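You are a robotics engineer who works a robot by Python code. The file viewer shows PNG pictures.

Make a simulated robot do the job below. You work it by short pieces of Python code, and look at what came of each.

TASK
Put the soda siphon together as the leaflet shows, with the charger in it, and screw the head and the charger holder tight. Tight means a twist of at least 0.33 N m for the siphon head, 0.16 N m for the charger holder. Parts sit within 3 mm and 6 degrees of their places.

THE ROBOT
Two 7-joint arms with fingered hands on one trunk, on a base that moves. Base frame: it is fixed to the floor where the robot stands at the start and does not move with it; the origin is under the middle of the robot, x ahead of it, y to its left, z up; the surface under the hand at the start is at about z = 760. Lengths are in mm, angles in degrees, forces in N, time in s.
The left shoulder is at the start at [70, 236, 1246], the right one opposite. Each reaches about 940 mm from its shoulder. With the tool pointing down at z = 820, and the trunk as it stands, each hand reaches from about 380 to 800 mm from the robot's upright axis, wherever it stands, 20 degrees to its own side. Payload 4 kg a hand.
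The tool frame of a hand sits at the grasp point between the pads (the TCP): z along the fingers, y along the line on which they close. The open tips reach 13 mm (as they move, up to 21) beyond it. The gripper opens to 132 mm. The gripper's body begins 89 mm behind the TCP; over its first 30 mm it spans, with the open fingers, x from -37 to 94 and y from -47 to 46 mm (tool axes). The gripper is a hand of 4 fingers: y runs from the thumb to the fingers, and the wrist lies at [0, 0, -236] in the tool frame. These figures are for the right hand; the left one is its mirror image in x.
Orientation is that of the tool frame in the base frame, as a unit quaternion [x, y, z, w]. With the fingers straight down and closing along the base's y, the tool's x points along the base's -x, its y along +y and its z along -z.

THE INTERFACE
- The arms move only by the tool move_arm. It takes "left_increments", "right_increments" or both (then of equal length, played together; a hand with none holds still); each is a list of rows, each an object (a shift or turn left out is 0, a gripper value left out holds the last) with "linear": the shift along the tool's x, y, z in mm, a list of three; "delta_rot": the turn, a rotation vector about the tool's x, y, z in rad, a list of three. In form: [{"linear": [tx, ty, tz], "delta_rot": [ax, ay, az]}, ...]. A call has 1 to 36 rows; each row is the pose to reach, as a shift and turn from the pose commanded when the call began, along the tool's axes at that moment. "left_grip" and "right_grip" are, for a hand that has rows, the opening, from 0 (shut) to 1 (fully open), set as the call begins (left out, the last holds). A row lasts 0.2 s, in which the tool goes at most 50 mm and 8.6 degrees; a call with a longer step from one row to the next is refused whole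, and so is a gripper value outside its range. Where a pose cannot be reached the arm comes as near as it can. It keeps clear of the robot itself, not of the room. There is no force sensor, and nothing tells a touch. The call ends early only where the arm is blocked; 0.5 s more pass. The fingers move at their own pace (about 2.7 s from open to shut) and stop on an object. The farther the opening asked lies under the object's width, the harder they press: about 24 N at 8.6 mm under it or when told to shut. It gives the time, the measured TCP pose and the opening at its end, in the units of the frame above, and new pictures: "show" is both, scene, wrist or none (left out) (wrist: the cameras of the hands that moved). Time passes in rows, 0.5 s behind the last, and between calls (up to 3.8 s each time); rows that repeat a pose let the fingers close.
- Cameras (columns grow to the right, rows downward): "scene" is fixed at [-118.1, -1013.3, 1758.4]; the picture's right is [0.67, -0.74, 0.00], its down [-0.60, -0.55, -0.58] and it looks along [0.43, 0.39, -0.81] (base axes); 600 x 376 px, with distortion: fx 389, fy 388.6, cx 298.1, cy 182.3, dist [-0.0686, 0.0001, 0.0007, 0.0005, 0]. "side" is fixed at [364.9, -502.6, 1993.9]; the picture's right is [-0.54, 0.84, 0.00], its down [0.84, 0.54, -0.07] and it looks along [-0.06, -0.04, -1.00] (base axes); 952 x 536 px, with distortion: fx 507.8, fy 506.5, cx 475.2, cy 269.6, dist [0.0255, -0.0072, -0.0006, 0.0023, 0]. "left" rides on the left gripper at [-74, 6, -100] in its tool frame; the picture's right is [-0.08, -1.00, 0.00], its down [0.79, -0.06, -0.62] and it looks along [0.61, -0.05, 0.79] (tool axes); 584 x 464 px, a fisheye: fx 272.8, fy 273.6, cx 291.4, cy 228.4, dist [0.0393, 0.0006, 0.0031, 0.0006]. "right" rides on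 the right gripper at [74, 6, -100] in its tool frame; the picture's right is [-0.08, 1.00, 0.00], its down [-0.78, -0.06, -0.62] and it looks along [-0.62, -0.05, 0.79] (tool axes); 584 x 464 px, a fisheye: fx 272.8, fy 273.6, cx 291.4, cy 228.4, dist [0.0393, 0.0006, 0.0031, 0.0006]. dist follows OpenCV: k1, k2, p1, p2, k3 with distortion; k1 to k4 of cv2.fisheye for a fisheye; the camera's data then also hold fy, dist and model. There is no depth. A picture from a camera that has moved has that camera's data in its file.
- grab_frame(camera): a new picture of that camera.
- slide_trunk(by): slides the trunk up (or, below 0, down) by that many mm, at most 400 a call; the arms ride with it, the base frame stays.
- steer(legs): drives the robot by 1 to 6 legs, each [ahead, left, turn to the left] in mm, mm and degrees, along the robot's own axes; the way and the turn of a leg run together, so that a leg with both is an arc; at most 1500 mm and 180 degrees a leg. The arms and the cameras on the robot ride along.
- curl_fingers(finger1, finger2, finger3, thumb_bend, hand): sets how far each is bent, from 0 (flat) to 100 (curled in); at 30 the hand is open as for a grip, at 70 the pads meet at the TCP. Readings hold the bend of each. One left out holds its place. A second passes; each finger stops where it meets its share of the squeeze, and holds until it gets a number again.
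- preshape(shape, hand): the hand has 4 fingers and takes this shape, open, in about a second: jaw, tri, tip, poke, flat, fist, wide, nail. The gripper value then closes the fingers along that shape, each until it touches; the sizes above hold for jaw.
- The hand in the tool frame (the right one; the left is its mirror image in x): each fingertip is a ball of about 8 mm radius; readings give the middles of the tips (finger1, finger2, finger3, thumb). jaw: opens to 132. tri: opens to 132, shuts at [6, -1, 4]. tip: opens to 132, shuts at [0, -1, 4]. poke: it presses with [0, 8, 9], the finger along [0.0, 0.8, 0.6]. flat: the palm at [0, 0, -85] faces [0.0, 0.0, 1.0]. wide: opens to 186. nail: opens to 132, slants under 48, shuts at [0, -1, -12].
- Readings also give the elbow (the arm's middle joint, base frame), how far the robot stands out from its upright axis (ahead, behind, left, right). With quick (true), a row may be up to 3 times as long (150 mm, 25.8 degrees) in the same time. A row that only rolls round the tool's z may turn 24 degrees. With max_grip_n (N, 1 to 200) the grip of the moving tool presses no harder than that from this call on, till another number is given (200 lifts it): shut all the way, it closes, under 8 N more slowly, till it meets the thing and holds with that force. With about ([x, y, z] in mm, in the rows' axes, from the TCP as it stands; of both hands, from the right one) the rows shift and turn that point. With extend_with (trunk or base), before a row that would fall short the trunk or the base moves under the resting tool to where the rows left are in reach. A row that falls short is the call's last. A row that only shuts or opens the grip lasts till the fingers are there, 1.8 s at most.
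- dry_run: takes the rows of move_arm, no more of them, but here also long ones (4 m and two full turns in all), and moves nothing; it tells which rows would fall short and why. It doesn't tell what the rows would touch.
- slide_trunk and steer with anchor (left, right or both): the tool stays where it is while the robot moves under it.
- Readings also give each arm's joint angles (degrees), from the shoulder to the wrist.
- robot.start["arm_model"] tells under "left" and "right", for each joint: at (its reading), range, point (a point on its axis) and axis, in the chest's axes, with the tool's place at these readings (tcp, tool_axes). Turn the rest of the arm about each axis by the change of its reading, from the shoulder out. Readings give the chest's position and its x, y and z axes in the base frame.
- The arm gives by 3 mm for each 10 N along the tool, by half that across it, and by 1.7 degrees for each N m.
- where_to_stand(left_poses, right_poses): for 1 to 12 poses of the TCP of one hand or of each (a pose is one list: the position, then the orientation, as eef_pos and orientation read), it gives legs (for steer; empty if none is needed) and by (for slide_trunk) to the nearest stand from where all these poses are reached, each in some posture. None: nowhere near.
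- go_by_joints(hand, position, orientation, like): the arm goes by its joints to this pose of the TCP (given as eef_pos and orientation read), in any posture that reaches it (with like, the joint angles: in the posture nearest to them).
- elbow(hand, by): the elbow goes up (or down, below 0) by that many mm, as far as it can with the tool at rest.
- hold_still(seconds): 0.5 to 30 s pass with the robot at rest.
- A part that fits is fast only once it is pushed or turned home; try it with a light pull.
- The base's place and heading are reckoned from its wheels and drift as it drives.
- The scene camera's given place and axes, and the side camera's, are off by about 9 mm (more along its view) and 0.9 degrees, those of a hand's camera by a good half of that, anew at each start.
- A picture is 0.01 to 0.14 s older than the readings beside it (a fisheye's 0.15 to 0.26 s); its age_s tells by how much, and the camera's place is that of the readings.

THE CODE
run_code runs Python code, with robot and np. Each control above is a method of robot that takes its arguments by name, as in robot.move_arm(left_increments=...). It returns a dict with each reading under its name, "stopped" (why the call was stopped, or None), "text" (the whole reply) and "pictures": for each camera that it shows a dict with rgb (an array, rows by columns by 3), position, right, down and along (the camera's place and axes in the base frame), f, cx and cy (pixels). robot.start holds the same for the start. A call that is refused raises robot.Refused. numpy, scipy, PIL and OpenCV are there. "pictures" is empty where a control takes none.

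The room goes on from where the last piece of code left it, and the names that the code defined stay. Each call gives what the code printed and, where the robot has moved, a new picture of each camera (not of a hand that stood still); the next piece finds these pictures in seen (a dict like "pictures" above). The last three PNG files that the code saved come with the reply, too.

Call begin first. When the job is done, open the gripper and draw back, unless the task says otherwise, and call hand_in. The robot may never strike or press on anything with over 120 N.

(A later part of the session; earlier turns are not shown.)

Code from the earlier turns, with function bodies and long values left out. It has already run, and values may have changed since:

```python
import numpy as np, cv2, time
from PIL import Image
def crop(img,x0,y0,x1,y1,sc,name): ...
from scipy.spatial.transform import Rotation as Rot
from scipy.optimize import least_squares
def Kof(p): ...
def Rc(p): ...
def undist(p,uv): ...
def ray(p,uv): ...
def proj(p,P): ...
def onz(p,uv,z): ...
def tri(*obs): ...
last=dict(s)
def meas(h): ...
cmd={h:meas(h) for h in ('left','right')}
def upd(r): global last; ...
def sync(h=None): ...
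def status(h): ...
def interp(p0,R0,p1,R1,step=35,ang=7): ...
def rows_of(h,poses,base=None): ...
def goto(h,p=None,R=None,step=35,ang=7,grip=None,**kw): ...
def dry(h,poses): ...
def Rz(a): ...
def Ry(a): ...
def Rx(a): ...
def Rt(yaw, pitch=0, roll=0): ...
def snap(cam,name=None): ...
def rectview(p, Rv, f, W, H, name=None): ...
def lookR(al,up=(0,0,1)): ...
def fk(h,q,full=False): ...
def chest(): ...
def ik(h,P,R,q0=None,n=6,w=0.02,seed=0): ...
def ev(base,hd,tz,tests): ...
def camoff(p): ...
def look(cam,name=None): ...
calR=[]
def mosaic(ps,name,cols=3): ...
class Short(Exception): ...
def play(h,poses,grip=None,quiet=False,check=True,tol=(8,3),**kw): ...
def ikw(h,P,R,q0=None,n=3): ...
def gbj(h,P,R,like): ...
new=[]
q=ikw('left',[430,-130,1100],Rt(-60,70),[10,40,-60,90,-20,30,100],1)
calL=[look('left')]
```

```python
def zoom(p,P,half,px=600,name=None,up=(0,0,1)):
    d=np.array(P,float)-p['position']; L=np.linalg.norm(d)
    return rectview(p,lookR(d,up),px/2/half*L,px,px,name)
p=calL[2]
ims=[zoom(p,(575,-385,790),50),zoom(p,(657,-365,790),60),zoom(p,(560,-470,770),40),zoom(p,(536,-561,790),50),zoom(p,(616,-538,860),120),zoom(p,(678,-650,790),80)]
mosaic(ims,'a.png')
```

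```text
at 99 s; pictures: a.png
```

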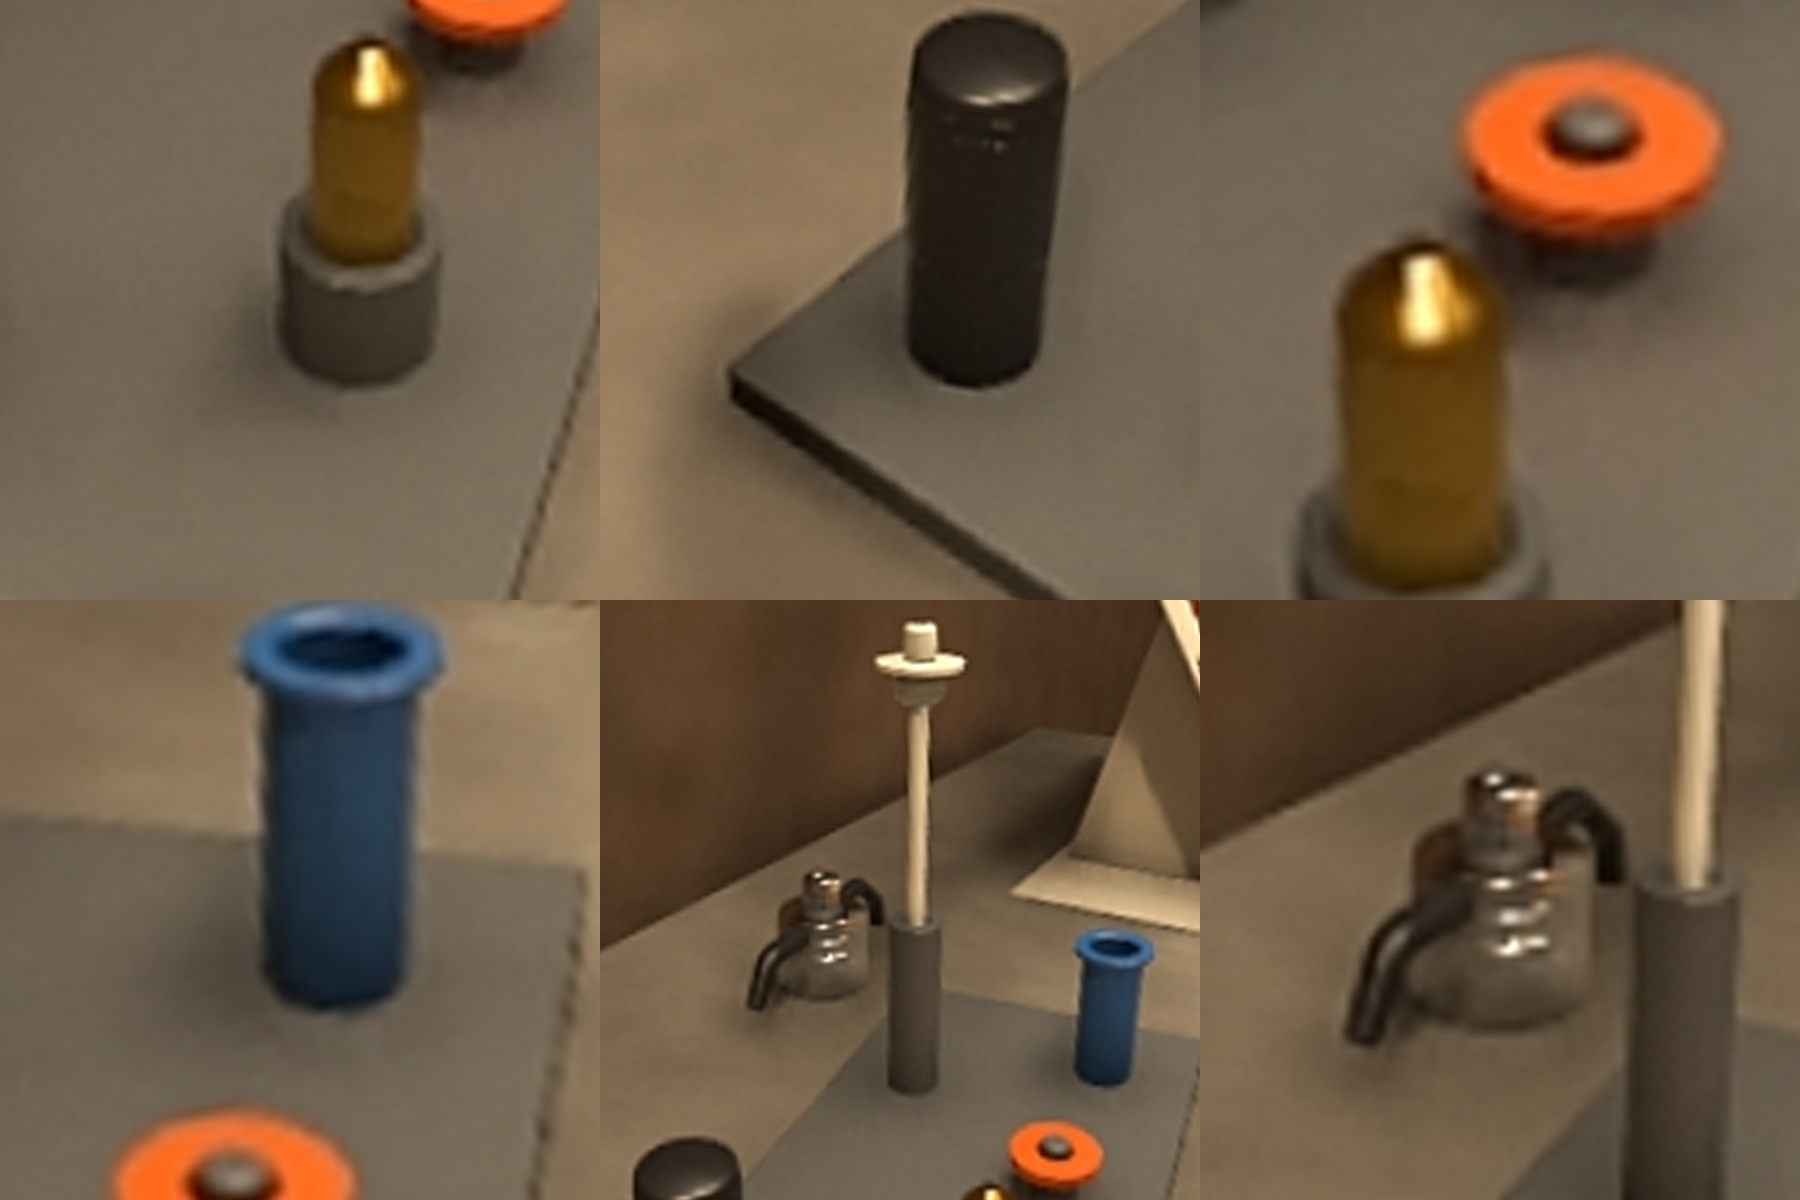

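```python
from scipy import ndimage as ndi
def blob(p,kind):
    im=p['rgb'].astype(float); r,g,b=im[...,0],im[...,1],im[...,2]
    if kind=='or': m=(r>150)&(g>0.25*r)&(g<0.55*r)&(b<0.3*r)
    m=ndi.binary_fill_holes(m); l,n=ndi.label(m); o=[]
    e=proj(p,[560,-470,770])
    for i in range(1,n+1):
        yy,xx=np.nonzero(l==i)
        if len(xx)>60: o.append((np.hypot(xx.mean()-e[0],yy.mean()-e[1]),xx.mean(),yy.mean()))
    return np.array(min(o)[1:])
for p in calR+calL: p['or']=blob(p,'or')
print(tri(*[(p,p['or']) for p in calR])); print(tri(*[(p,p['or']) for p in calL]))
# manual picks
byid={p['id']:p for p in calR+calL}
picks={'T1':{8:(565,111),12:(531,156),13:(417,301),14:(58,222),15:(95,226),16:(42,192),18:(227,428)},
'T2':{8:(423,350),12:(400,383),13:(191,333),11:(455,246),10:(524,31),18:(99,179),21:(32,94)},
'c1':{8:(203,153),11:(214,99),12:(184,213),13:(209,76),14:(395,123),9:(192,213),18:(365,154),19:(338,164)},
'c2':{8:(401,183),11:(431,99),12:(361,237),13:(293,239),14:(269,260),15:(209,104),16:(193,160),9:(339,74),18:(280,219),19:(248,257),20:(306,305)},
'c3':{14:(197,211),16:(234,68),10:(362,119),18:(232,180),19:(184,214),20:(191,259),21:(202,169)},
'c4':{13:(127,123),14:(316,53),16:(412,169)},
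'blue':{8:(223,200),9:(218,230),10:(258,289),11:(248,150),12:(199,258),13:(184,137),14:(364,139),16:(357,231),18:(347,133),19:(315,141),20:(341,147)},
'disc':{8:(234,317),9:(272,314),10:(320,338),11:(285,269),12:(204,360),13:(113,245),14:(292,143),16:(396,213),18:(319,75),19:(275,75),20:(295,67)},
'neck':{8:(415,40),12:(332,143),13:(408,241),15:(288,288),16:(191,346),10:(62,204),18:(416,177),19:(423,162),23:(302,163),24:(389,142)}}
for k,d in picks.items():
    print(k,tri(*[(byid[i],uv) for i,uv in d.items()]))
```

```text
(array([ 546.15, -483.74,  791.04]), [0.9, 1.2, 2.5, 1.9, 2.4, 0.6, 3.3, 4.1, 1.3, 3.4, 3.5, 3.6, 3.1, 4.0, 2.0])
(array([ 546.27, -477.8 ,  789.73]), [0.9, 0.5, 2.1, 1.2, 1.9, 0.4, 0.8])
T1 (array([ 482.48, -228.87,  980.06]), [79.3, 110.4, 106.2, 344.6, 26.3, 65.1, 219.1])
T2 (array([ 994.67, -179.06,  752.6 ]), [1.7, 3.4, 3.4, 4.5, 3.1, 2.6, 1.0])
c1 (array([ 478.1 , -612.81,  765.32]), [1.2, 1.6, 2.6, 1.0, 1.6, 4.1, 3.9, 4.1])
c2 (array([ 543.29, -318.18,  768.46]), [1.8, 1.4, 4.5, 3.3, 3.7, 3.6, 4.5, 4.7, 3.4, 1.6, 0.8])
c3 (array([ 687.04, -349.07,  766.11]), [4.9, 1.9, 1.0, 0.8, 2.7, 0.7, 2.0])
c4 (array([ 622.7 , -644.8 ,  766.88]), [3.2, 2.5, 2.0])
blue (array([ 527.23, -571.86,  832.67]), [1.1, 4.7, 3.0, 2.8, 3.7, 3.9, 2.3, 4.0, 4.6, 4.0, 3.4])
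disc (array([ 608.99, -549.12,  955.02]), [0.3, 2.2, 3.2, 2.8, 3.2, 3.5, 3.5, 3.8, 2.4, 3.5, 5.5])
neck (array([ 366.02, -385.94,  953.06]), [1.8, 3.2, 2.0, 2.7, 1.9, 6.1, 2.1, 2.0, 1.8, 2.7])
at 99 s; pictures: none, as the robot has not moved
```

```python
picks['T1'].pop(18); picks['T2'][14]=picks['T1'].pop(14); picks['T1'][14]=(267,371)
picks['or']={p['id']:p['or'] for p in calR+calL}
for p in calR+calL: p['pos0']=np.array(p['position'],float); p['R0']=Rc(p)
def setpose(p,pos,R):
    q=dict(p); q['position']=pos; q['right'],q['down'],q['along']=R.T; return q
def projq(p,pos,R,P):
    c=(np.asarray(P,float).reshape(-1,3)-pos)@R; k=p['dist']; r=np.hypot(c[:,0],c[:,1]); th=np.arctan2(r,c[:,2])
    td=th*(1+k[0]*th**2+k[1]*th**4+k[2]*th**6+k[3]*th**8)/np.maximum(r,1e-9)
    return np.stack([p['f']*td*c[:,0]+p['cx'],p['fy']*td*c[:,1]+p['cy']],1)
def rv(x): return Rot.from_rotvec(np.radians(x)).as_matrix()
def corr(p,he,d=np.zeros(6)):
    return p['pos0']+p['R0']@he[:3]+d[:3], rv(d[3:])@p['R0']@rv(he[3:])
names=list(picks); ids=list(byid)
X0=np.array([tri(*[(byid[i],uv) for i,uv in picks[k].items()])[0] for k in names])
def unpack(x): return {'right':x[:6],'left':x[6:12]},x[12:12+3*len(names)].reshape(-1,3),x[12+3*len(names):].reshape(-1,6)
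def res(x,sp=0.5,sr=0.08):
    he,X,D=unpack(x); o=[]
    for j,i in enumerate(ids):
        p=byid[i]; pos,R=corr(p,he[p['cam']],D[j]); ks=[a for a,k in enumerate(names) if i in picks[k]]
        e=projq(p,pos,R,X[ks])-np.array([picks[names[a]][i] for a in ks]); o.append((e/np.array([[.3 if names[a]=='or' else .8] for a in ks])).ravel())
    o.append((D/[sp,sp,sp,sr,sr,sr]).ravel()); o.append(x[:12]/np.tile([4,4,4,.5,.5,.5],2))
    return np.concatenate(o)
o=least_squares(res,np.r_[np.zeros(12),X0.ravel(),np.zeros(6*len(ids))],loss='soft_l1')
he,X,D=unpack(o.x); print(he,o.cost,len(o.fun)); 
for k,x in zip(names,X): print(k,x)
print(D.std(0))
```

```text
{'right': array([ 0.83, -5.34,  3.35, -0.67,  0.34, -0.22]), 'left': array([-1.06, -0.15, -2.29,  0.26,  0.38, -0.09])} 52.38712044499144 338
T1 [403.01  26.   758.81]
T2 [ 981.83 -180.48  761.68]
c1 [ 477.82 -609.14  768.3 ]
c2 [ 541.71 -318.94  769.04]
c3 [ 686.24 -350.59  767.27]
c4 [ 621.73 -642.73  764.85]
blue [ 527.01 -570.18  834.39]
disc [ 608.8  -547.69  954.28]
neck [ 365.62 -387.73  952.78]
or [ 545.93 -482.4   789.85]
[0.17 0.22 0.13 0.04 0.03 0.02]
at 99 s; pictures: none, as the robot has not moved
```

```python
HE={k:v.copy() for k,v in he.items()}
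for j,i in enumerate(ids): byid[i]['D']=D[j].copy()
def mkmask(polys):
    m=np.zeros((464,584),np.uint8)
    for q in polys: cv2.fillPoly(m,[np.array(q,np.int32)],1)
    yy,xx=np.mgrid[:464,:584]; m[np.hypot(xx-291,yy-228)>315]=1
    return cv2.dilate(m,np.ones((9,9),np.uint8))>0
MASK={'right':mkmask([[(45,290),(62,243),(102,243),(108,300),(195,415),(220,464),(110,464)],[(503,172),(545,175),(572,265),(555,345),(510,464),(365,464),(460,300),(480,220)],[(100,452),(480,452),(480,464),(100,464)]]),
'left':mkmask([[(25,260),(48,168),(90,168),(125,260),(170,370),(215,420),(65,464)],[(468,238),(525,245),(520,300),(470,420),(490,464),(355,425),(440,320)],[(60,418),(500,418),(500,464),(60,464)]])}
CH={'lum':[.3,.5,.2],'dark':[-.3,-.5,-.2],'or':[1,-.3,-.7],'blue':[-.8,0,1],'red':[1,-1.1,0],'gold':[.3,.5,-1.1]}
def chan(p,c):
    k='ch_'+c
    if k not in p: p[k]=cv2.GaussianBlur((p['rgb'].astype(np.float32)@np.array(CH[c],np.float32)),(0,0),.6)
    return p[k]
def edges(p,pos,R,P,Nout,T,c,w,thr,mask=True):
    # P points, Nout outward 3D dirs, T tangents; returns ok, observed uv, image normals
    uv=projq(p,pos,R,P); t=projq(p,pos,R,P+T*.2)-uv; t/=np.linalg.norm(t,axis=1)[:,None]+1e-12
    n=np.c_[-t[:,1],t[:,0]]; sg=np.sign(((projq(p,pos,R,P+Nout*.2)-uv)*n).sum(1)); n*=sg[:,None]
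    ss=np.arange(-w-1,w+1.01,.25); S=uv[:,None]+n[:,None]*ss[None,:,None]
    v=sum(ndi.map_coordinates(chan(p,c),[(S+a*t[:,None])[...,1],(S+a*t[:,None])[...,0]],order=1,mode='nearest') for a in(-.7,0,.7))/3
    g=ndi.gaussian_filter1d(v,2,axis=1,order=1,mode='nearest')*-4
    k=np.argmax(g[:,4:-4],1)+4; a=np.arange(len(k)); g0,g1,g2=g[a,k-1],g[a,k],g[a,k+1]
    off=ss[k]+.25*np.clip(.5*(g0-g2)/(g0-2*g1+g2-1e-9),-1,1)
    ok=(g1>thr)&(k>4)&(k<len(ss)-5)&(uv[:,0]>w+2)&(uv[:,0]<582-w)&(uv[:,1]>w+2)&(uv[:,1]<462-w)&(((P-pos)@R)[:,2]>0)
    if mask is True: mask=MASK[p['cam']]
    if mask is not None and mask is not False: ok&=~mask[np.clip(uv[:,1].astype(int),0,463),np.clip(uv[:,0].astype(int),0,583)]
    return ok,uv+n*off[:,None],n
def ring(n): a=np.arange(n)*2*np.pi/n; return np.c_[np.cos(a),np.sin(a),np.zeros(n)],np.c_[-np.sin(a),np.cos(a),np.zeros(n)]
def f_disc(n=28,faronly=False):
    N,T=ring(n)
    def f(q,C):   # x y r ztop thickness
        P=np.array([q[0],q[1],q[3]])+q[2]*N; near=((C-P)*N).sum(1)>0
        P[:,2]-=q[4]*(near if C[2]>q[3] else ~near); return P,N,T,(~near if faronly else np.ones(n,bool))
    return f
def f_limb(z0,z1,n=8):
    def f(q,C):   # x y r
        d=C[:2]-q[:2]; L=np.linalg.norm(d); a=np.arctan2(d[1],d[0]); b=np.arccos(min(.999,q[2]/L)); P=[];N=[]
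        for s_ in(1,-1):
            nn=np.array([np.cos(a+s_*b),np.sin(a+s_*b),0]); P.append(np.c_[np.tile(q[:2]+q[2]*nn[:2],(n,1)),np.linspace(z0,z1,n)]); N.append(np.tile(nn,(n,1)))
        return np.vstack(P),np.vstack(N),np.tile([0,0,1.],(2*n,1)),np.full(2*n,L>.35*(C[2]-z0))
    return f
def f_table(q,C):  # corner x y, angle, depth, z
    a=np.radians(q[2]); u=np.array([np.cos(a),np.sin(a),0]); v=np.array([np.sin(a),-np.cos(a),0]); c0=np.array([q[0],q[1],q[4]])
    t1=np.linspace(15,1100,40)[:,None]; t2=np.linspace(15,595,22)[:,None]; t3=np.linspace(15,720,26)[:,None]
    P=np.vstack([c0+t1*v,c0+t2*u,c0+q[3]*u+t3*v]); N=np.vstack([np.tile(-u,(40,1)),np.tile(-v,(22,1)),np.tile(u,(26,1))]); T=np.vstack([np.tile(v,(40,1)),np.tile(u,(22,1)),np.tile(v,(26,1))])
    return P,N,T,((C-P)*N).sum(1)<0
print(tri((byid[20],(227,195)),(byid[16],(238,103)),(byid[10],(340,148)),(byid[8],(369,271))))
print(tri((byid[20],(302,209)),(byid[16],(241,172)),(byid[10],(273,167)),(byid[8],(358,218))))
M={'table':[f_table,np.array([403,26,-19.6,614,760.]),'lum',6],
'or':[f_disc(),np.array([545.9,-482.4,16.5,792,4.]),'or',15],
'bluef':[f_disc(faronly=True),np.array([527,-570.2,16.5,834.4,3.]),'blue',8],
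'blueb':[f_limb(780,805,5),np.array([527,-570.2,12.5]),'blue',5],
'disc':[f_disc(),np.array([608.8,-547.7,17,956,3.]),'lum',12],
'bottle':[f_limb(780,880,12),np.array([365.6,-387.7,42.]),'red',8]}
def overlay(p,pos,R,models,sc=2):
    im=cv2.resize(p['rgb'],None,fx=sc,fy=sc,interpolation=cv2.INTER_CUBIC)
    for k,(f,q,c,thr) in models.items():
        P,N,T,v=f(q,pos)
        for u in projq(p,pos,R,P[v]): cv2.circle(im,(int((u[0]+.5)*sc),int((u[1]+.5)*sc)),1,(0,255,0),-1)
    return im
mosaic([overlay(byid[i],*corr(byid[i],HE[byid[i]['cam']],byid[i]['D']),M) for i in (8,20)],'a.png',2)
```

```text
(array([ 644.48, -380.41,  844.3 ]), [1.1, 2.5, 2.7, 1.8])
(array([ 564.26, -398.91,  831.33]), [2.9, 2.1, 1.6, 1.6])
at 99 s; pictures: none, as the robot has not moved
```

```python
M['holder']=[f_limb(785,820,6),np.array([644.5,-380.4,13.]),'dark',4]
M['charger']=[f_limb(805,820,4),np.array([564.3,-398.9,9.]),'gold',4]
from scipy.sparse import lil_matrix
def adjust(ps,M,w,free_he=True,sp=.5,sr=.08,verbose=True):
    obs=[]
    for j,p in enumerate(ps):
        p.setdefault('D',np.zeros(6)); pos,R=corr(p,HE[p['cam']],p['D'])
        for k,(f,q,c,thr) in M.items():
            P,N,T,v=f(q,pos)
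            if not v.any(): continue
            ok,uv,n=edges(p,pos,R,P,N,T,c,w,thr); ok&=v
            if ok.sum()>2: obs.append((j,k,ok,uv[ok],n[ok]))
    ks=list(M); off=np.cumsum([12]+[len(M[k][1]) for k in ks]); x0=np.concatenate([HE['right'],HE['left']]+[M[k][1] for k in ks]+[p['D'] for p in ps])
    sl={k:slice(off[a],off[a+1]) for a,k in enumerate(ks)}; he0=x0[:12].copy()
    def rs(x,raw=False):
        D=x[off[-1]:].reshape(-1,6); C=[corr(p,x[:6] if p['cam']=='right' else x[6:12],D[j]) for j,p in enumerate(ps)]; o=[]
        for j,k,ok,uv,n in obs:
            P=M[k][0](x[sl[k]],C0[j])[0][ok]; o.append(((projq(ps[j],*C[j],P)-uv)*n).sum(1))
        if raw: return o
        e=np.concatenate(o)/.3; e=np.sign(e)*np.sqrt(4*np.log1p(e**2/4))*.6
        return np.concatenate([e,(D/[sp,sp,sp,sr,sr,sr]).ravel(),x[:12]/np.tile([4,4,4,.5,.5,.5],2) if free_he else (x[:12]-he0)*1e3,(x[12:off[-1]]-x0[12:off[-1]])/10])
    C0=[corr(p,HE[p['cam']],p['D'])[0] for p in ps]
    o=least_squares(rs,x0,max_nfev=12,x_scale='jac'); x=o.x
    HE['right'],HE['left']=x[:6],x[6:12]
    for k in ks: M[k][1]=x[sl[k]]
    for j,p in enumerate(ps): p['D']=x[off[-1]+6*j:off[-1]+6*j+6]
    if verbose:
        e=rs(x,True); sd_=np.sqrt(np.diag(np.linalg.inv(o.jac.T@o.jac)))
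        print(HE,sd_[:12])
        for k in ks:
            ee=np.concatenate([a for a,b in zip(e,obs) if b[1]==k]); print(k,M[k][1],'sd',sd_[sl[k]],len(ee),'med|e| %.2f'%np.median(abs(ee)))
        print('D std',np.array([p['D'] for p in ps]).std(0))
t0=time.time()
adjust(calR+calL,M,3,verbose=False); print(time.time()-t0)
adjust(calR+calL,M,2)
mosaic([overlay(byid[i],*corr(byid[i],HE[byid[i]['cam']],byid[i]['D']),M) for i in (8,20)],'a.png',2)
```

```text
104.96229386329651
{'right': array([ 0.65, -5.81,  3.61, -0.69,  0.39, -0.27]), 'left': array([ 0.34, -3.23, -2.85, -0.19,  0.29, -0.27])} [0.23 0.36 0.61 0.03 0.04 0.06 0.46 0.58 0.64 0.05 0.05 0.06]
table [402.21  26.11 -19.28 620.03 758.62] sd [0.63 0.81 0.07 0.95 0.8 ] 1014 med|e| 0.08
or [ 545.51 -482.4    16.2   791.64    3.26] sd [0.19 0.18 0.06 0.7  0.26] 616 med|e| 0.11
bluef [ 526.45 -570.78   16.33  834.96    3.  ] sd [ 0.22  0.23  0.08  0.68 10.  ] 327 med|e| 0.12
blueb [ 525.64 -570.11   11.6 ] sd [0.24 0.27 0.08] 135 med|e| 0.16
disc [ 608.62 -547.17   16.3   955.52    1.94] sd [0.22 0.22 0.05 0.63 0.14] 563 med|e| 0.17
bottle [ 365.12 -387.34   42.45] sd [0.29 0.34 0.1 ] 134 med|e| 0.13
holder [ 644.66 -380.53   14.22] sd [0.29 0.27 0.06] 204 med|e| 0.13
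charger [ 563.59 -398.88    8.47] sd [0.22 0.24 0.06] 144 med|e| 0.08
D std [0.35 0.42 0.52 0.03 0.05 0.04]
at 99 s; pictures: none, as the robot has not moved
```

```python
OFF={h:np.array([74.*(1 if h=='right' else -1),6,-100]) for h in('left','right')}
RM={h:Rot.from_matrix([p['tcp'][1].T@p['R0'] for p in ps]).mean().as_matrix() for h,ps in(('right',calR),('left',calL))}
for h,ps in(('right',calR),('left',calL)):
    OFF[h]=np.mean([p['tcp'][1].T@(p['pos0']-p['tcp'][0]) for p in ps],0)
    A=np.array([np.r_[p['tcp'][0]+p['tcp'][1]@OFF[h]-p['pos0'],np.degrees(Rot.from_matrix(p['tcp'][1]@RM[h]@p['R0'].T).as_rotvec())] for p in ps]); Dd=np.array([p['D'] for p in ps])
    print(h,OFF[h],'tcp-cam std',A.std(0),'slope',(A*Dd).sum(0)/(A*A).sum(0),'D',Dd.std(0),'D-A',(Dd-A).std(0))
def cal(p):
    if 'pos0' not in p: p['pos0']=np.array(p['position'],float); p['R0']=Rc(p)
    return setpose(p,*corr(p,HE[p['cam']],p.get('D',np.zeros(6))))
def elev(p,xy,z0,z1,half,sc=8,name=None,grid=5,gain=1.):
    # the picture laid on the upright plane through xy that faces the camera; mm grid
    q=p if p.get('iscal') else cal(p); d=np.array(xy,float)-q['position'][:2]; d/=np.linalg.norm(d); r=np.array([d[1],-d[0],0])
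    W=int(2*half*sc);H=int((z1-z0)*sc); u,v=np.meshgrid((np.arange(W)+.5)/sc-half,z1-(np.arange(H)+.5)/sc)
    P=np.array([xy[0],xy[1],0])+u[...,None]*r+v[...,None]*np.array([0,0,1.])
    uv=proj(q,P.reshape(-1,3)).reshape(H,W,2).astype(np.float32); im=cv2.remap(q['rgb'],uv[...,0],uv[...,1],cv2.INTER_CUBIC)
    im=np.ascontiguousarray((255*(im/255.)**(1/gain)).astype(np.uint8))
    for z in range(int(np.ceil(z0/grid)*grid),int(z1)+1,grid):
        y=int((z1-z)*sc); big=z%(2*grid)==0; cv2.line(im,(0,y),(14 if big else 7,y),(0,255,0),1); cv2.line(im,(W//2-3,y),(W//2+3,y),(0,255,0),1)
        if big: cv2.putText(im,str(z),(16,y+4),0,.4,(0,255,0),1)
    for x in range(-int(half//grid)*grid,int(half)+1,grid):
        X_=int((x+half)*sc); cv2.line(im,(X_,H-1),(X_,H-(14 if x%(2*grid)==0 else 7)),(0,255,0),1)
    if name: Image.fromarray(im).save(name)
    return im
def hcat(ims,name):
    H=max(i.shape[0] for i in ims); Image.fromarray(np.hstack([np.pad(i,((0,H-i.shape[0]),(0,4),(0,0))) for i in ims])).save(name)
p=byid[20]
hcat([elev(p,(608.6,-547.2),755,985,30,5),elev(p,(526,-570.5),755,850,25,8),elev(p,(563.6,-398.9),750,850,25,8),elev(byid[23],(365.1,-387.3),890,975,50,8)],'a.png')
```

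```text
right [  74.06    5.9  -100.1 ] tcp-cam std [0.79 0.56 0.89 0.08 0.07 0.07] slope [0.16 0.3  0.49 0.25 0.48 0.28] D [0.35 0.42 0.57 0.03 0.04 0.04] D-A [0.67 0.54 0.58 0.06 0.06 0.06]
left [ -73.39    6.28 -101.18] tcp-cam std [1.07 0.43 0.57 0.07 0.07 0.06] slope [0.15 0.32 0.05 0.06 0.5  0.05] D [0.34 0.42 0.41 0.02 0.05 0.02] D-A [0.96 0.48 0.66 0.07 0.05 0.06]
at 99 s; pictures: a.png
```

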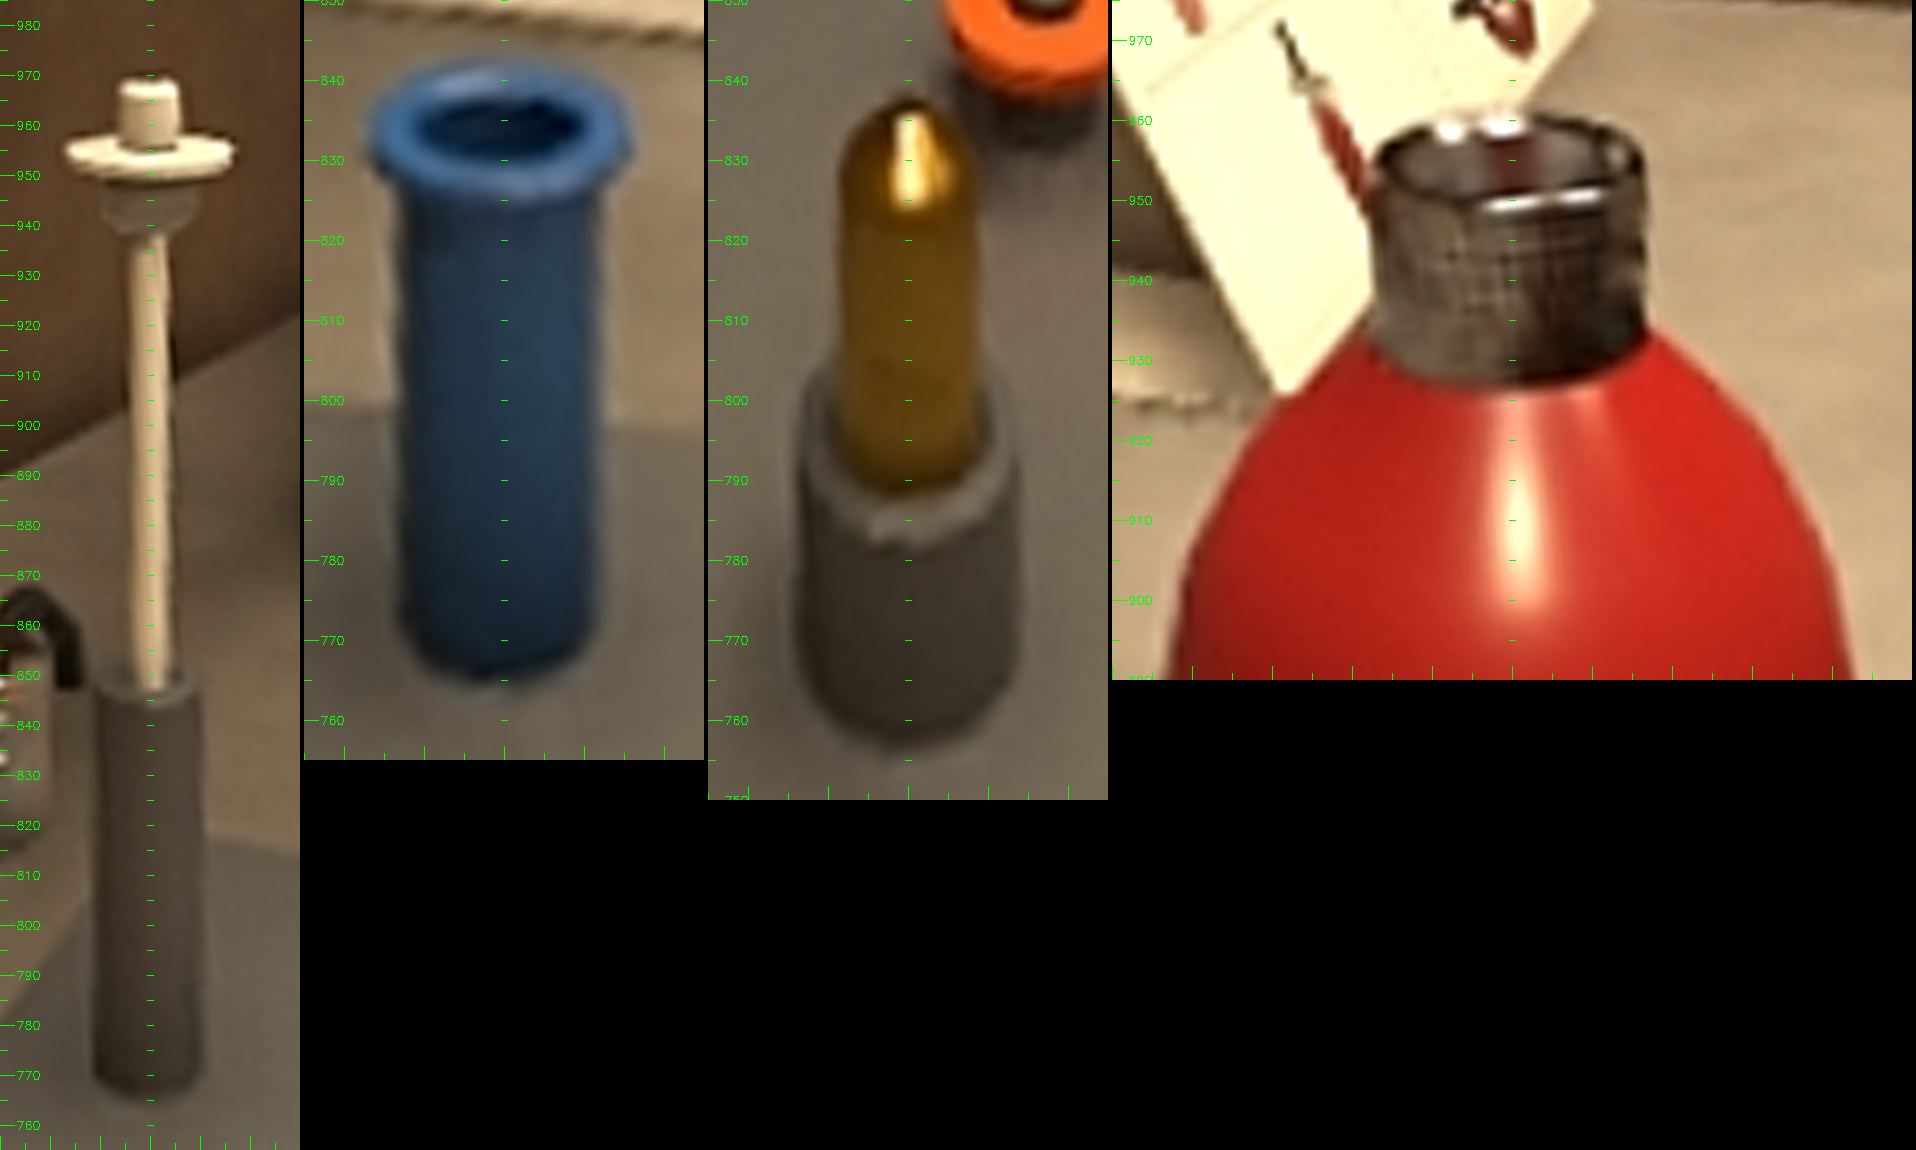

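```python
def grip(h,w,n=3,**kw):
    r=play(h,[cmd[h]]*n,grip=np.clip(w/132.,0,1),quiet=True,check=False,**kw)
    print(h,'grip',w,'->',last[h+'_width'],last[h+'_shape'],last[h+'_bend'],last[h+'_fingertips']); return r
goto('right',[440,-480,1050],Rt(60))
ims=[]
for sh in('tri','tip','jaw'):
    upd(robot.preshape(shape=sh,hand='right')); print(sh,last['right_fingertips'],last['right_bend'])
    for w in(50,30,12):
        grip('right',w)
        if w==30: a=look('right'); b=look('left'); ims+=[a['rgb'],zoom(cal(b),[440,-480,1080],110,464)]
    grip('right',132)
Image.fromarray(np.vstack([np.hstack(ims[i:i+2]) for i in(0,2,4)])).save('a.png')
```

```text
right t 101.9 pos [ 441.  -479.6 1051.2] err [1.  0.4 1.2] rerr [-0.06  0.1   0.  ] w 185.3 J [107.7, 32.4, -119.1, 119.8, -66.1, 3.5, 24.7] stopped None
tri [[22.7, 74.4, 4.9], [0.2, 73.5, 5.0], [-22.6, 102.8, -11.2], [0.1, -78.1, 3.9]] [30.0, 30.0, 1.0, 21.0]
right grip 50 -> 49.8 tri [55.0, 55.0, 0.0, 55.0] [[22.5, 31.7, 4.8], [-0.1, 31.8, 4.9], [-22.9, 103.2, -12.4], [-0.3, -35.1, 2.5]]
right grip 30 -> 30.2 tri [61.0, 61.0, 0.0, 61.0] [[23.5, 22.7, 5.1], [-0.2, 22.7, 5.1], [-22.4, 103.4, -11.3], [-0.2, -24.4, 2.7]]
right grip 12 -> 10.7 tri [66.0, 66.0, 0.0, 67.0] [[23.4, 14.2, 4.8], [-0.2, 13.9, 4.3], [-22.4, 103.4, -11.3], [-0.4, -16.1, 3.9]]
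right grip 132 -> 132.3 tri [30.0, 30.0, 5.0, 30.0] [[22.8, 74.2, 5.4], [0.6, 74.3, 5.3], [-22.4, 97.0, -8.3], [0.5, -75.1, 4.1]]
tip [[23.3, 99.1, -9.7], [0.6, 74.3, 5.3], [-22.9, 102.6, -11.7], [0.5, -75.1, 4.1]] [3.0, 30.0, 2.0, 30.0]
right grip 50 -> 50.6 tip [1.0, 55.0, 0.0, 54.0] [[23.9, 101.1, -10.6], [-0.4, 32.8, 4.6], [-23.0, 103.1, -12.4], [0.3, -35.0, 4.8]]
right grip 30 -> 29.5 tip [3.0, 61.0, 0.0, 61.0] [[22.7, 100.0, -9.4], [0.7, 23.4, 5.1], [-23.0, 102.8, -12.6], [-0.4, -25.0, 2.5]]
right grip 12 -> 11.6 tip [2.0, 67.0, 5.0, 67.0] [[23.1, 101.5, -11.1], [0.0, 14.0, 6.0], [-22.4, 97.7, -8.1], [0.5, -15.7, 4.0]]
right grip 132 -> 131.8 tip [1.0, 30.0, 5.0, 30.0] [[22.4, 102.3, -12.2], [0.3, 73.5, 4.8], [-22.4, 97.7, -8.1], [0.3, -76.1, 3.3]]
jaw [[22.8, 75.1, 4.6], [0.3, 73.5, 4.8], [-23.1, 72.3, 7.3], [-0.2, -75.5, 3.7]] [29.0, 30.0, 30.0, 26.0]
right grip 50 -> 50.1 jaw [55.0, 55.0, 55.0, 54.0] [[22.4, 33.4, 6.6], [-0.2, 33.4, 5.0], [-23.1, 33.1, 5.6], [0.7, -34.9, 2.7]]
right grip 30 -> 28.4 jaw [61.0, 61.0, 61.0, 61.0] [[23.4, 22.7, 5.3], [-0.5, 23.2, 5.7], [-22.9, 22.6, 4.6], [0.3, -24.6, 3.4]]
right grip 12 -> 11.5 jaw [66.0, 66.0, 66.0, 67.0] [[23.7, 14.0, 5.6], [0.0, 13.8, 4.6], [-23.1, 12.9, 4.5], [-0.1, -15.1, 4.4]]
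right grip 132 -> 132.0 jaw [30.0, 30.0, 29.0, 29.0] [[23.3, 73.5, 5.5], [-0.2, 74.8, 6.5], [-23.2, 74.1, 5.5], [-0.1, -75.8, 3.8]]
at 134 s; pictures: scene, right, side, a.png
```

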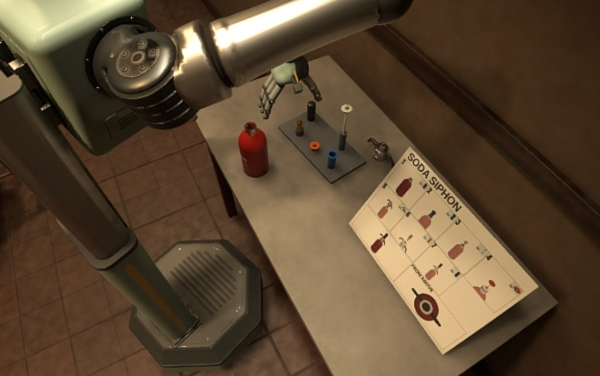

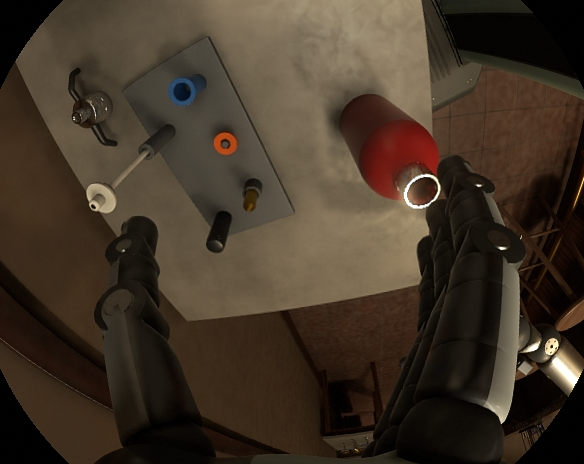

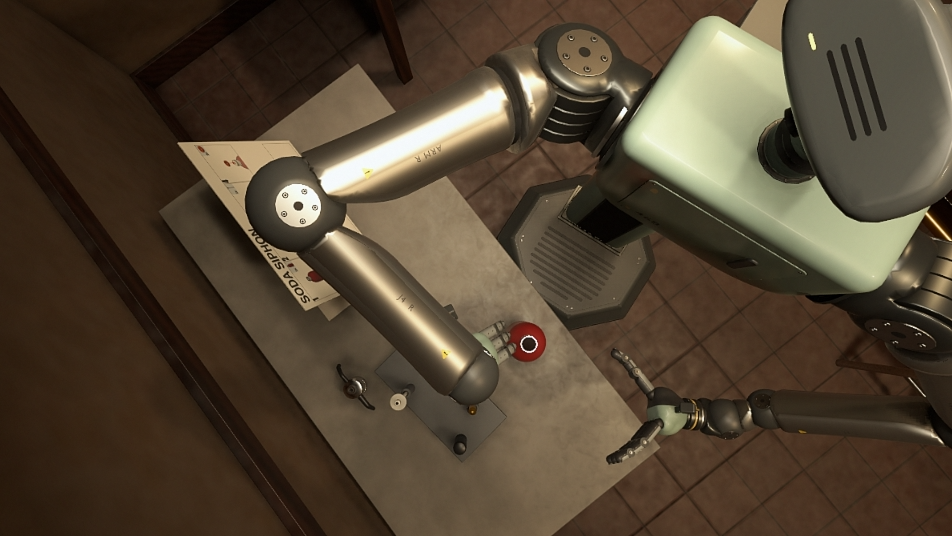

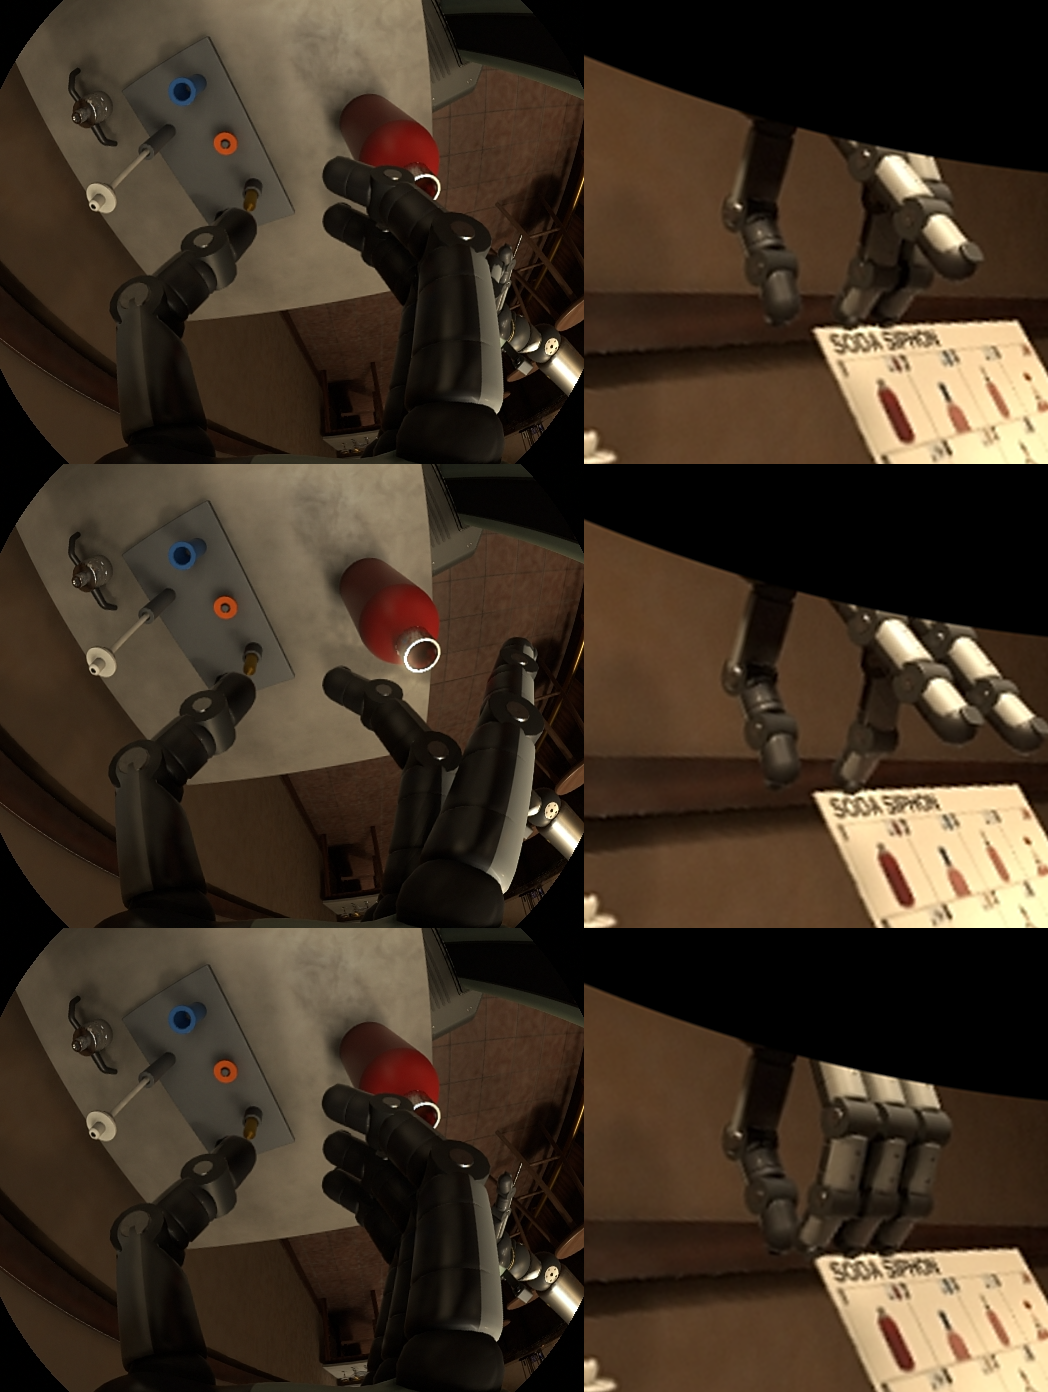

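```python
BOT=np.array([365.1,-387.3]); ZN=954.5
upd(robot.preshape(shape='tip',hand='right')); grip('right',30)
goto('right',[400,-450,1050],Rt(110))
goto('right',[BOT[0],BOT[1],1010],Rt(110))
OBS=(np.array([365,-290,965.]),Rt(-90,110))
goto('left',[365,-230,965],OBS[1]); goto('left',*OBS,step=20)
a=look('right'); b=look('left')
def tips(h='right'):
    P,R=meas(h); return P+np.array(last[h+'_fingertips'])@R.T
print(tips())
def draw(q,pts,sc=2,rad=None):
    im=cv2.resize(q['rgb'],None,fx=sc,fy=sc,interpolation=cv2.INTER_CUBIC)
    for P in pts:
        u=proj(q,P); cv2.circle(im,(int((u[0]+.5)*sc),int((u[1]+.5)*sc)),int(sc*rad*273/np.linalg.norm(P-q['position'])) if rad else 2,(0,255,0),1)
    return im
hcat([elev(b,BOT,920,1050,60,7,gain=1.6),draw(cal(a),tips(),2,8)],'a.png')
```

```text
right grip 30 -> 31.4 tip [3.0, 61.0, 3.0, 60.0] [[22.8, 100.4, -10.3], [0.0, 23.1, 4.9], [-22.6, 101.4, -11.6], [0.1, -25.3, 3.4]]
right t 140.7 pos [ 400.6 -450.  1049.8] err [ 0.6  0.  -0.2] rerr [-0.19  0.13  0.04] w 31.4 J [109.8, 27.3, -120.6, 126.0, -62.9, 2.3, -15.3] stopped None
right t 141.8 pos [ 366.1 -388.3 1010.3] err [ 1.  -1.   0.3] rerr [-0.19  0.13 -0.05] w 31.4 J [103.0, 15.1, -119.4, 124.1, -61.6, -3.4, -4.8] stopped None
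left t 143.5 pos [ 366.  -228.6  963.7] err [ 1.   1.4 -1.3] rerr [-0.15 -0.23  0.04] w 184.3 J [20.5, 45.8, -75.7, 74.9, 2.7, 79.0, 124.6] stopped None
left t 144.7 pos [ 365.7 -290.8  965.3] err [ 0.7 -0.8  0.3] rerr [0.08 0.13 0.09] w 184.3 J [21.3, 41.3, -77.0, 77.2, 1.3, 72.0, 122.6] stopped None
[[ 279.83 -444.35 1020.98]
 [ 344.68 -396.6  1005.48]
 [ 261.92 -402.34 1021.88]
 [ 390.21 -380.17 1006.82]]
at 146 s; pictures: scene, right, left, side
```

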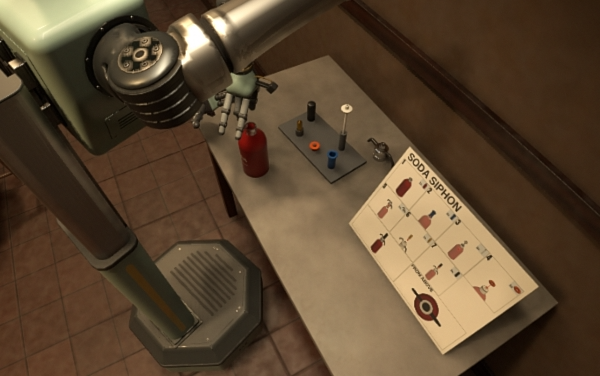

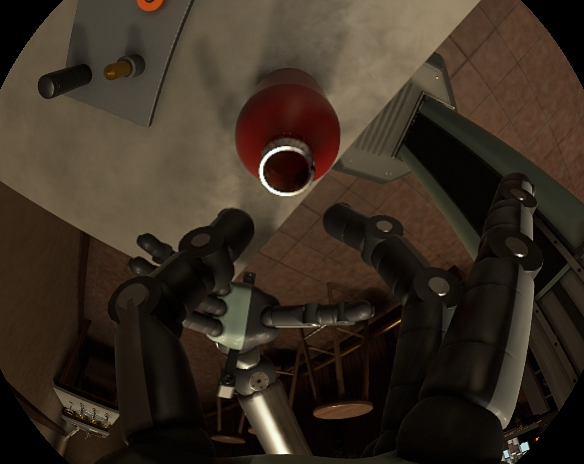

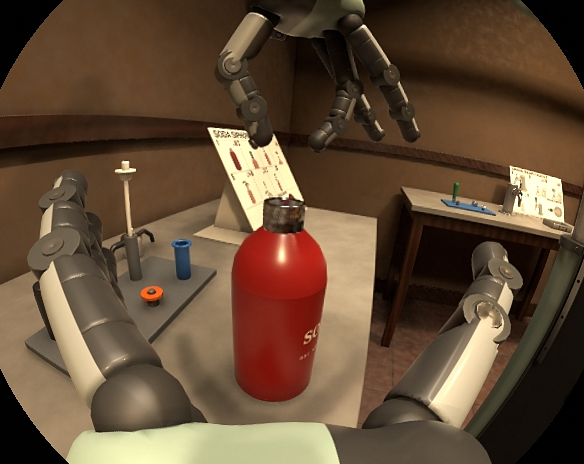

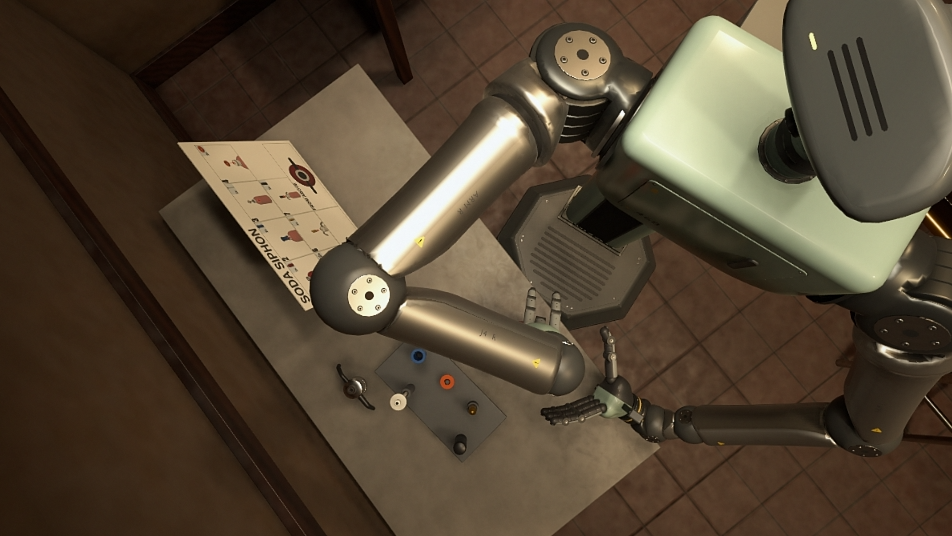

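```python
def hcat(ims,name):
    H=max(i.shape[0] for i in ims); im=Image.fromarray(np.hstack([np.pad(i,((0,H-i.shape[0]),(0,4),(0,0))) for i in ims]))
    if max(im.size)>1900: im.thumbnail((1900,1900))
    im.save(name)
def br(im,g=1.7): return (255*(im/255.)**(1/g)).astype(np.uint8)
hcat([br(draw(cal(b),tips(),5,8)[400:1250,1000:1900]),br(draw(cal(a),tips(),4,8)[450:1150,700:1650])],'a.png')
```

```text
at 146 s; pictures: a.png
```

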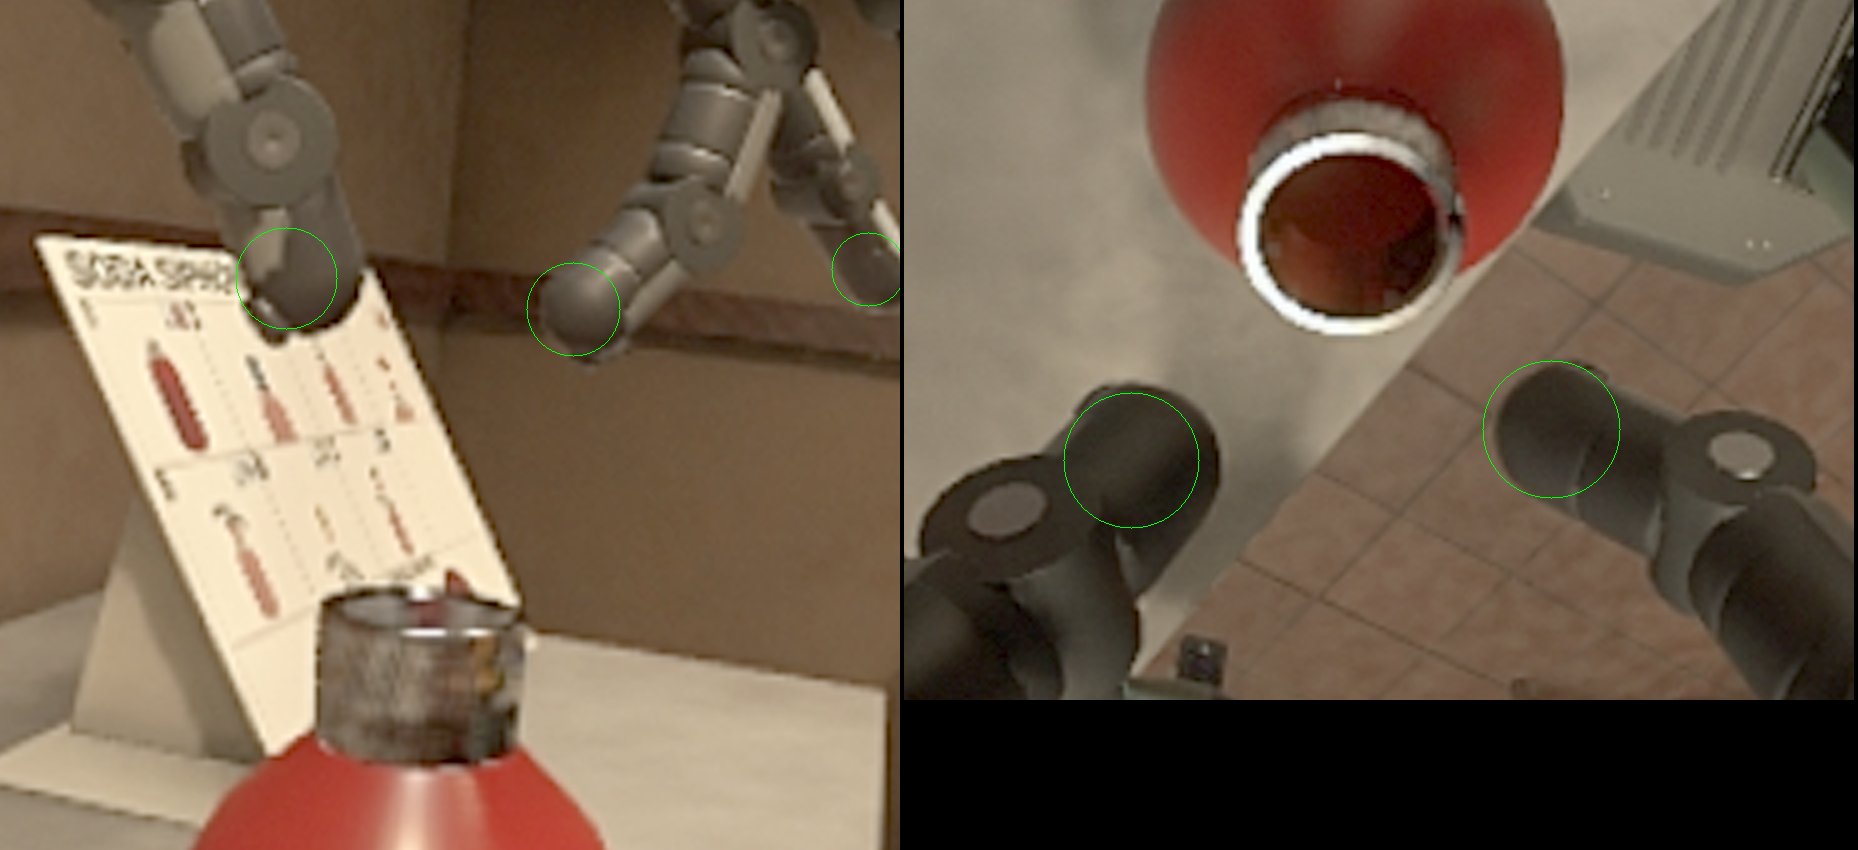

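```python
def plan(p,xy,z,half,sc=10,rads=(),gain=1.4,yaw=None):
    q=p if p.get('iscal') else cal(p); W=int(2*half*sc); u,v=np.meshgrid((np.arange(W)+.5)/sc-half,(np.arange(W)+.5)/sc-half)
    # up = +x, right = -y
    P=np.stack([xy[0]-v,xy[1]-u,np.full_like(u,z)],-1); uv=proj(q,P.reshape(-1,3)).reshape(W,W,2).astype(np.float32)
    im=np.ascontiguousarray(br(cv2.remap(q['rgb'],uv[...,0],uv[...,1],cv2.INTER_CUBIC),gain))
    for r_ in rads:
        for a_ in np.arange(0,360,10): cv2.circle(im,(int(round(W/2+r_*sc*np.cos(np.radians(a_)))),int(round(W/2+r_*sc*np.sin(np.radians(a_))))),1,(0,255,0),-1)
    cv2.drawMarker(im,(W//2,W//2),(0,255,0),0,10); return im
def fused(h,p):
    P,R=p['tcp']; R2=Rc(p)@RM[h].T; P2=np.array(p['position'])-R2@OFF[h]
    return (P+P2)/2,Rot.from_matrix([R,R2]).mean().as_matrix()
BL=np.array([526.2,-570.6])
grip('right',56)
goto('right',[480,-520,1020],Rt(50))
goto('right',[BL[0],BL[1],930],Rt(15))
goto('right',[BL[0],BL[1],860],Rt(15),step=20)
a=look('right'); print(fused('right',a)[0])
hcat([plan(a,BL,834.9,40,10,(16.3,10.5)),br(cv2.resize(a['rgb'],None,fx=1.7,fy=1.7))],'a.png')
```

```text
right grip 56 -> 55.5 tip [3.0, 53.0, 1.0, 53.0] [[22.8, 100.4, -10.3], [-0.1, 36.4, 4.8], [-22.8, 102.9, -11.3], [0.3, -36.6, 4.1]]
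right t 149.8 pos [ 481.2 -520.9 1020.3] err [ 1.2 -0.9  0.3] rerr [-0.15  0.06  0.05] w 55.5 J [104.4, 35.7, -122.0, 111.1, -64.3, 2.6, 22.9] stopped None
right t 151.5 pos [ 527.9 -570.3  929.9] err [ 1.7  0.3 -0.1] rerr [ 0.11  0.01 -0.07] w 55.5 J [92.7, 36.5, -123.5, 93.8, -57.9, 0.0, 42.1] stopped None
right t 152.7 pos [ 526.9 -570.4  859.2] err [ 0.7  0.2 -0.8] rerr [0.1  0.13 0.06] w 55.5 J [82.7, 33.8, -121.8, 85.1, -53.7, -3.2, 37.2] stopped None
[ 526.77 -570.7   859.74]
at 153 s; pictures: scene, right, side, a.png
```

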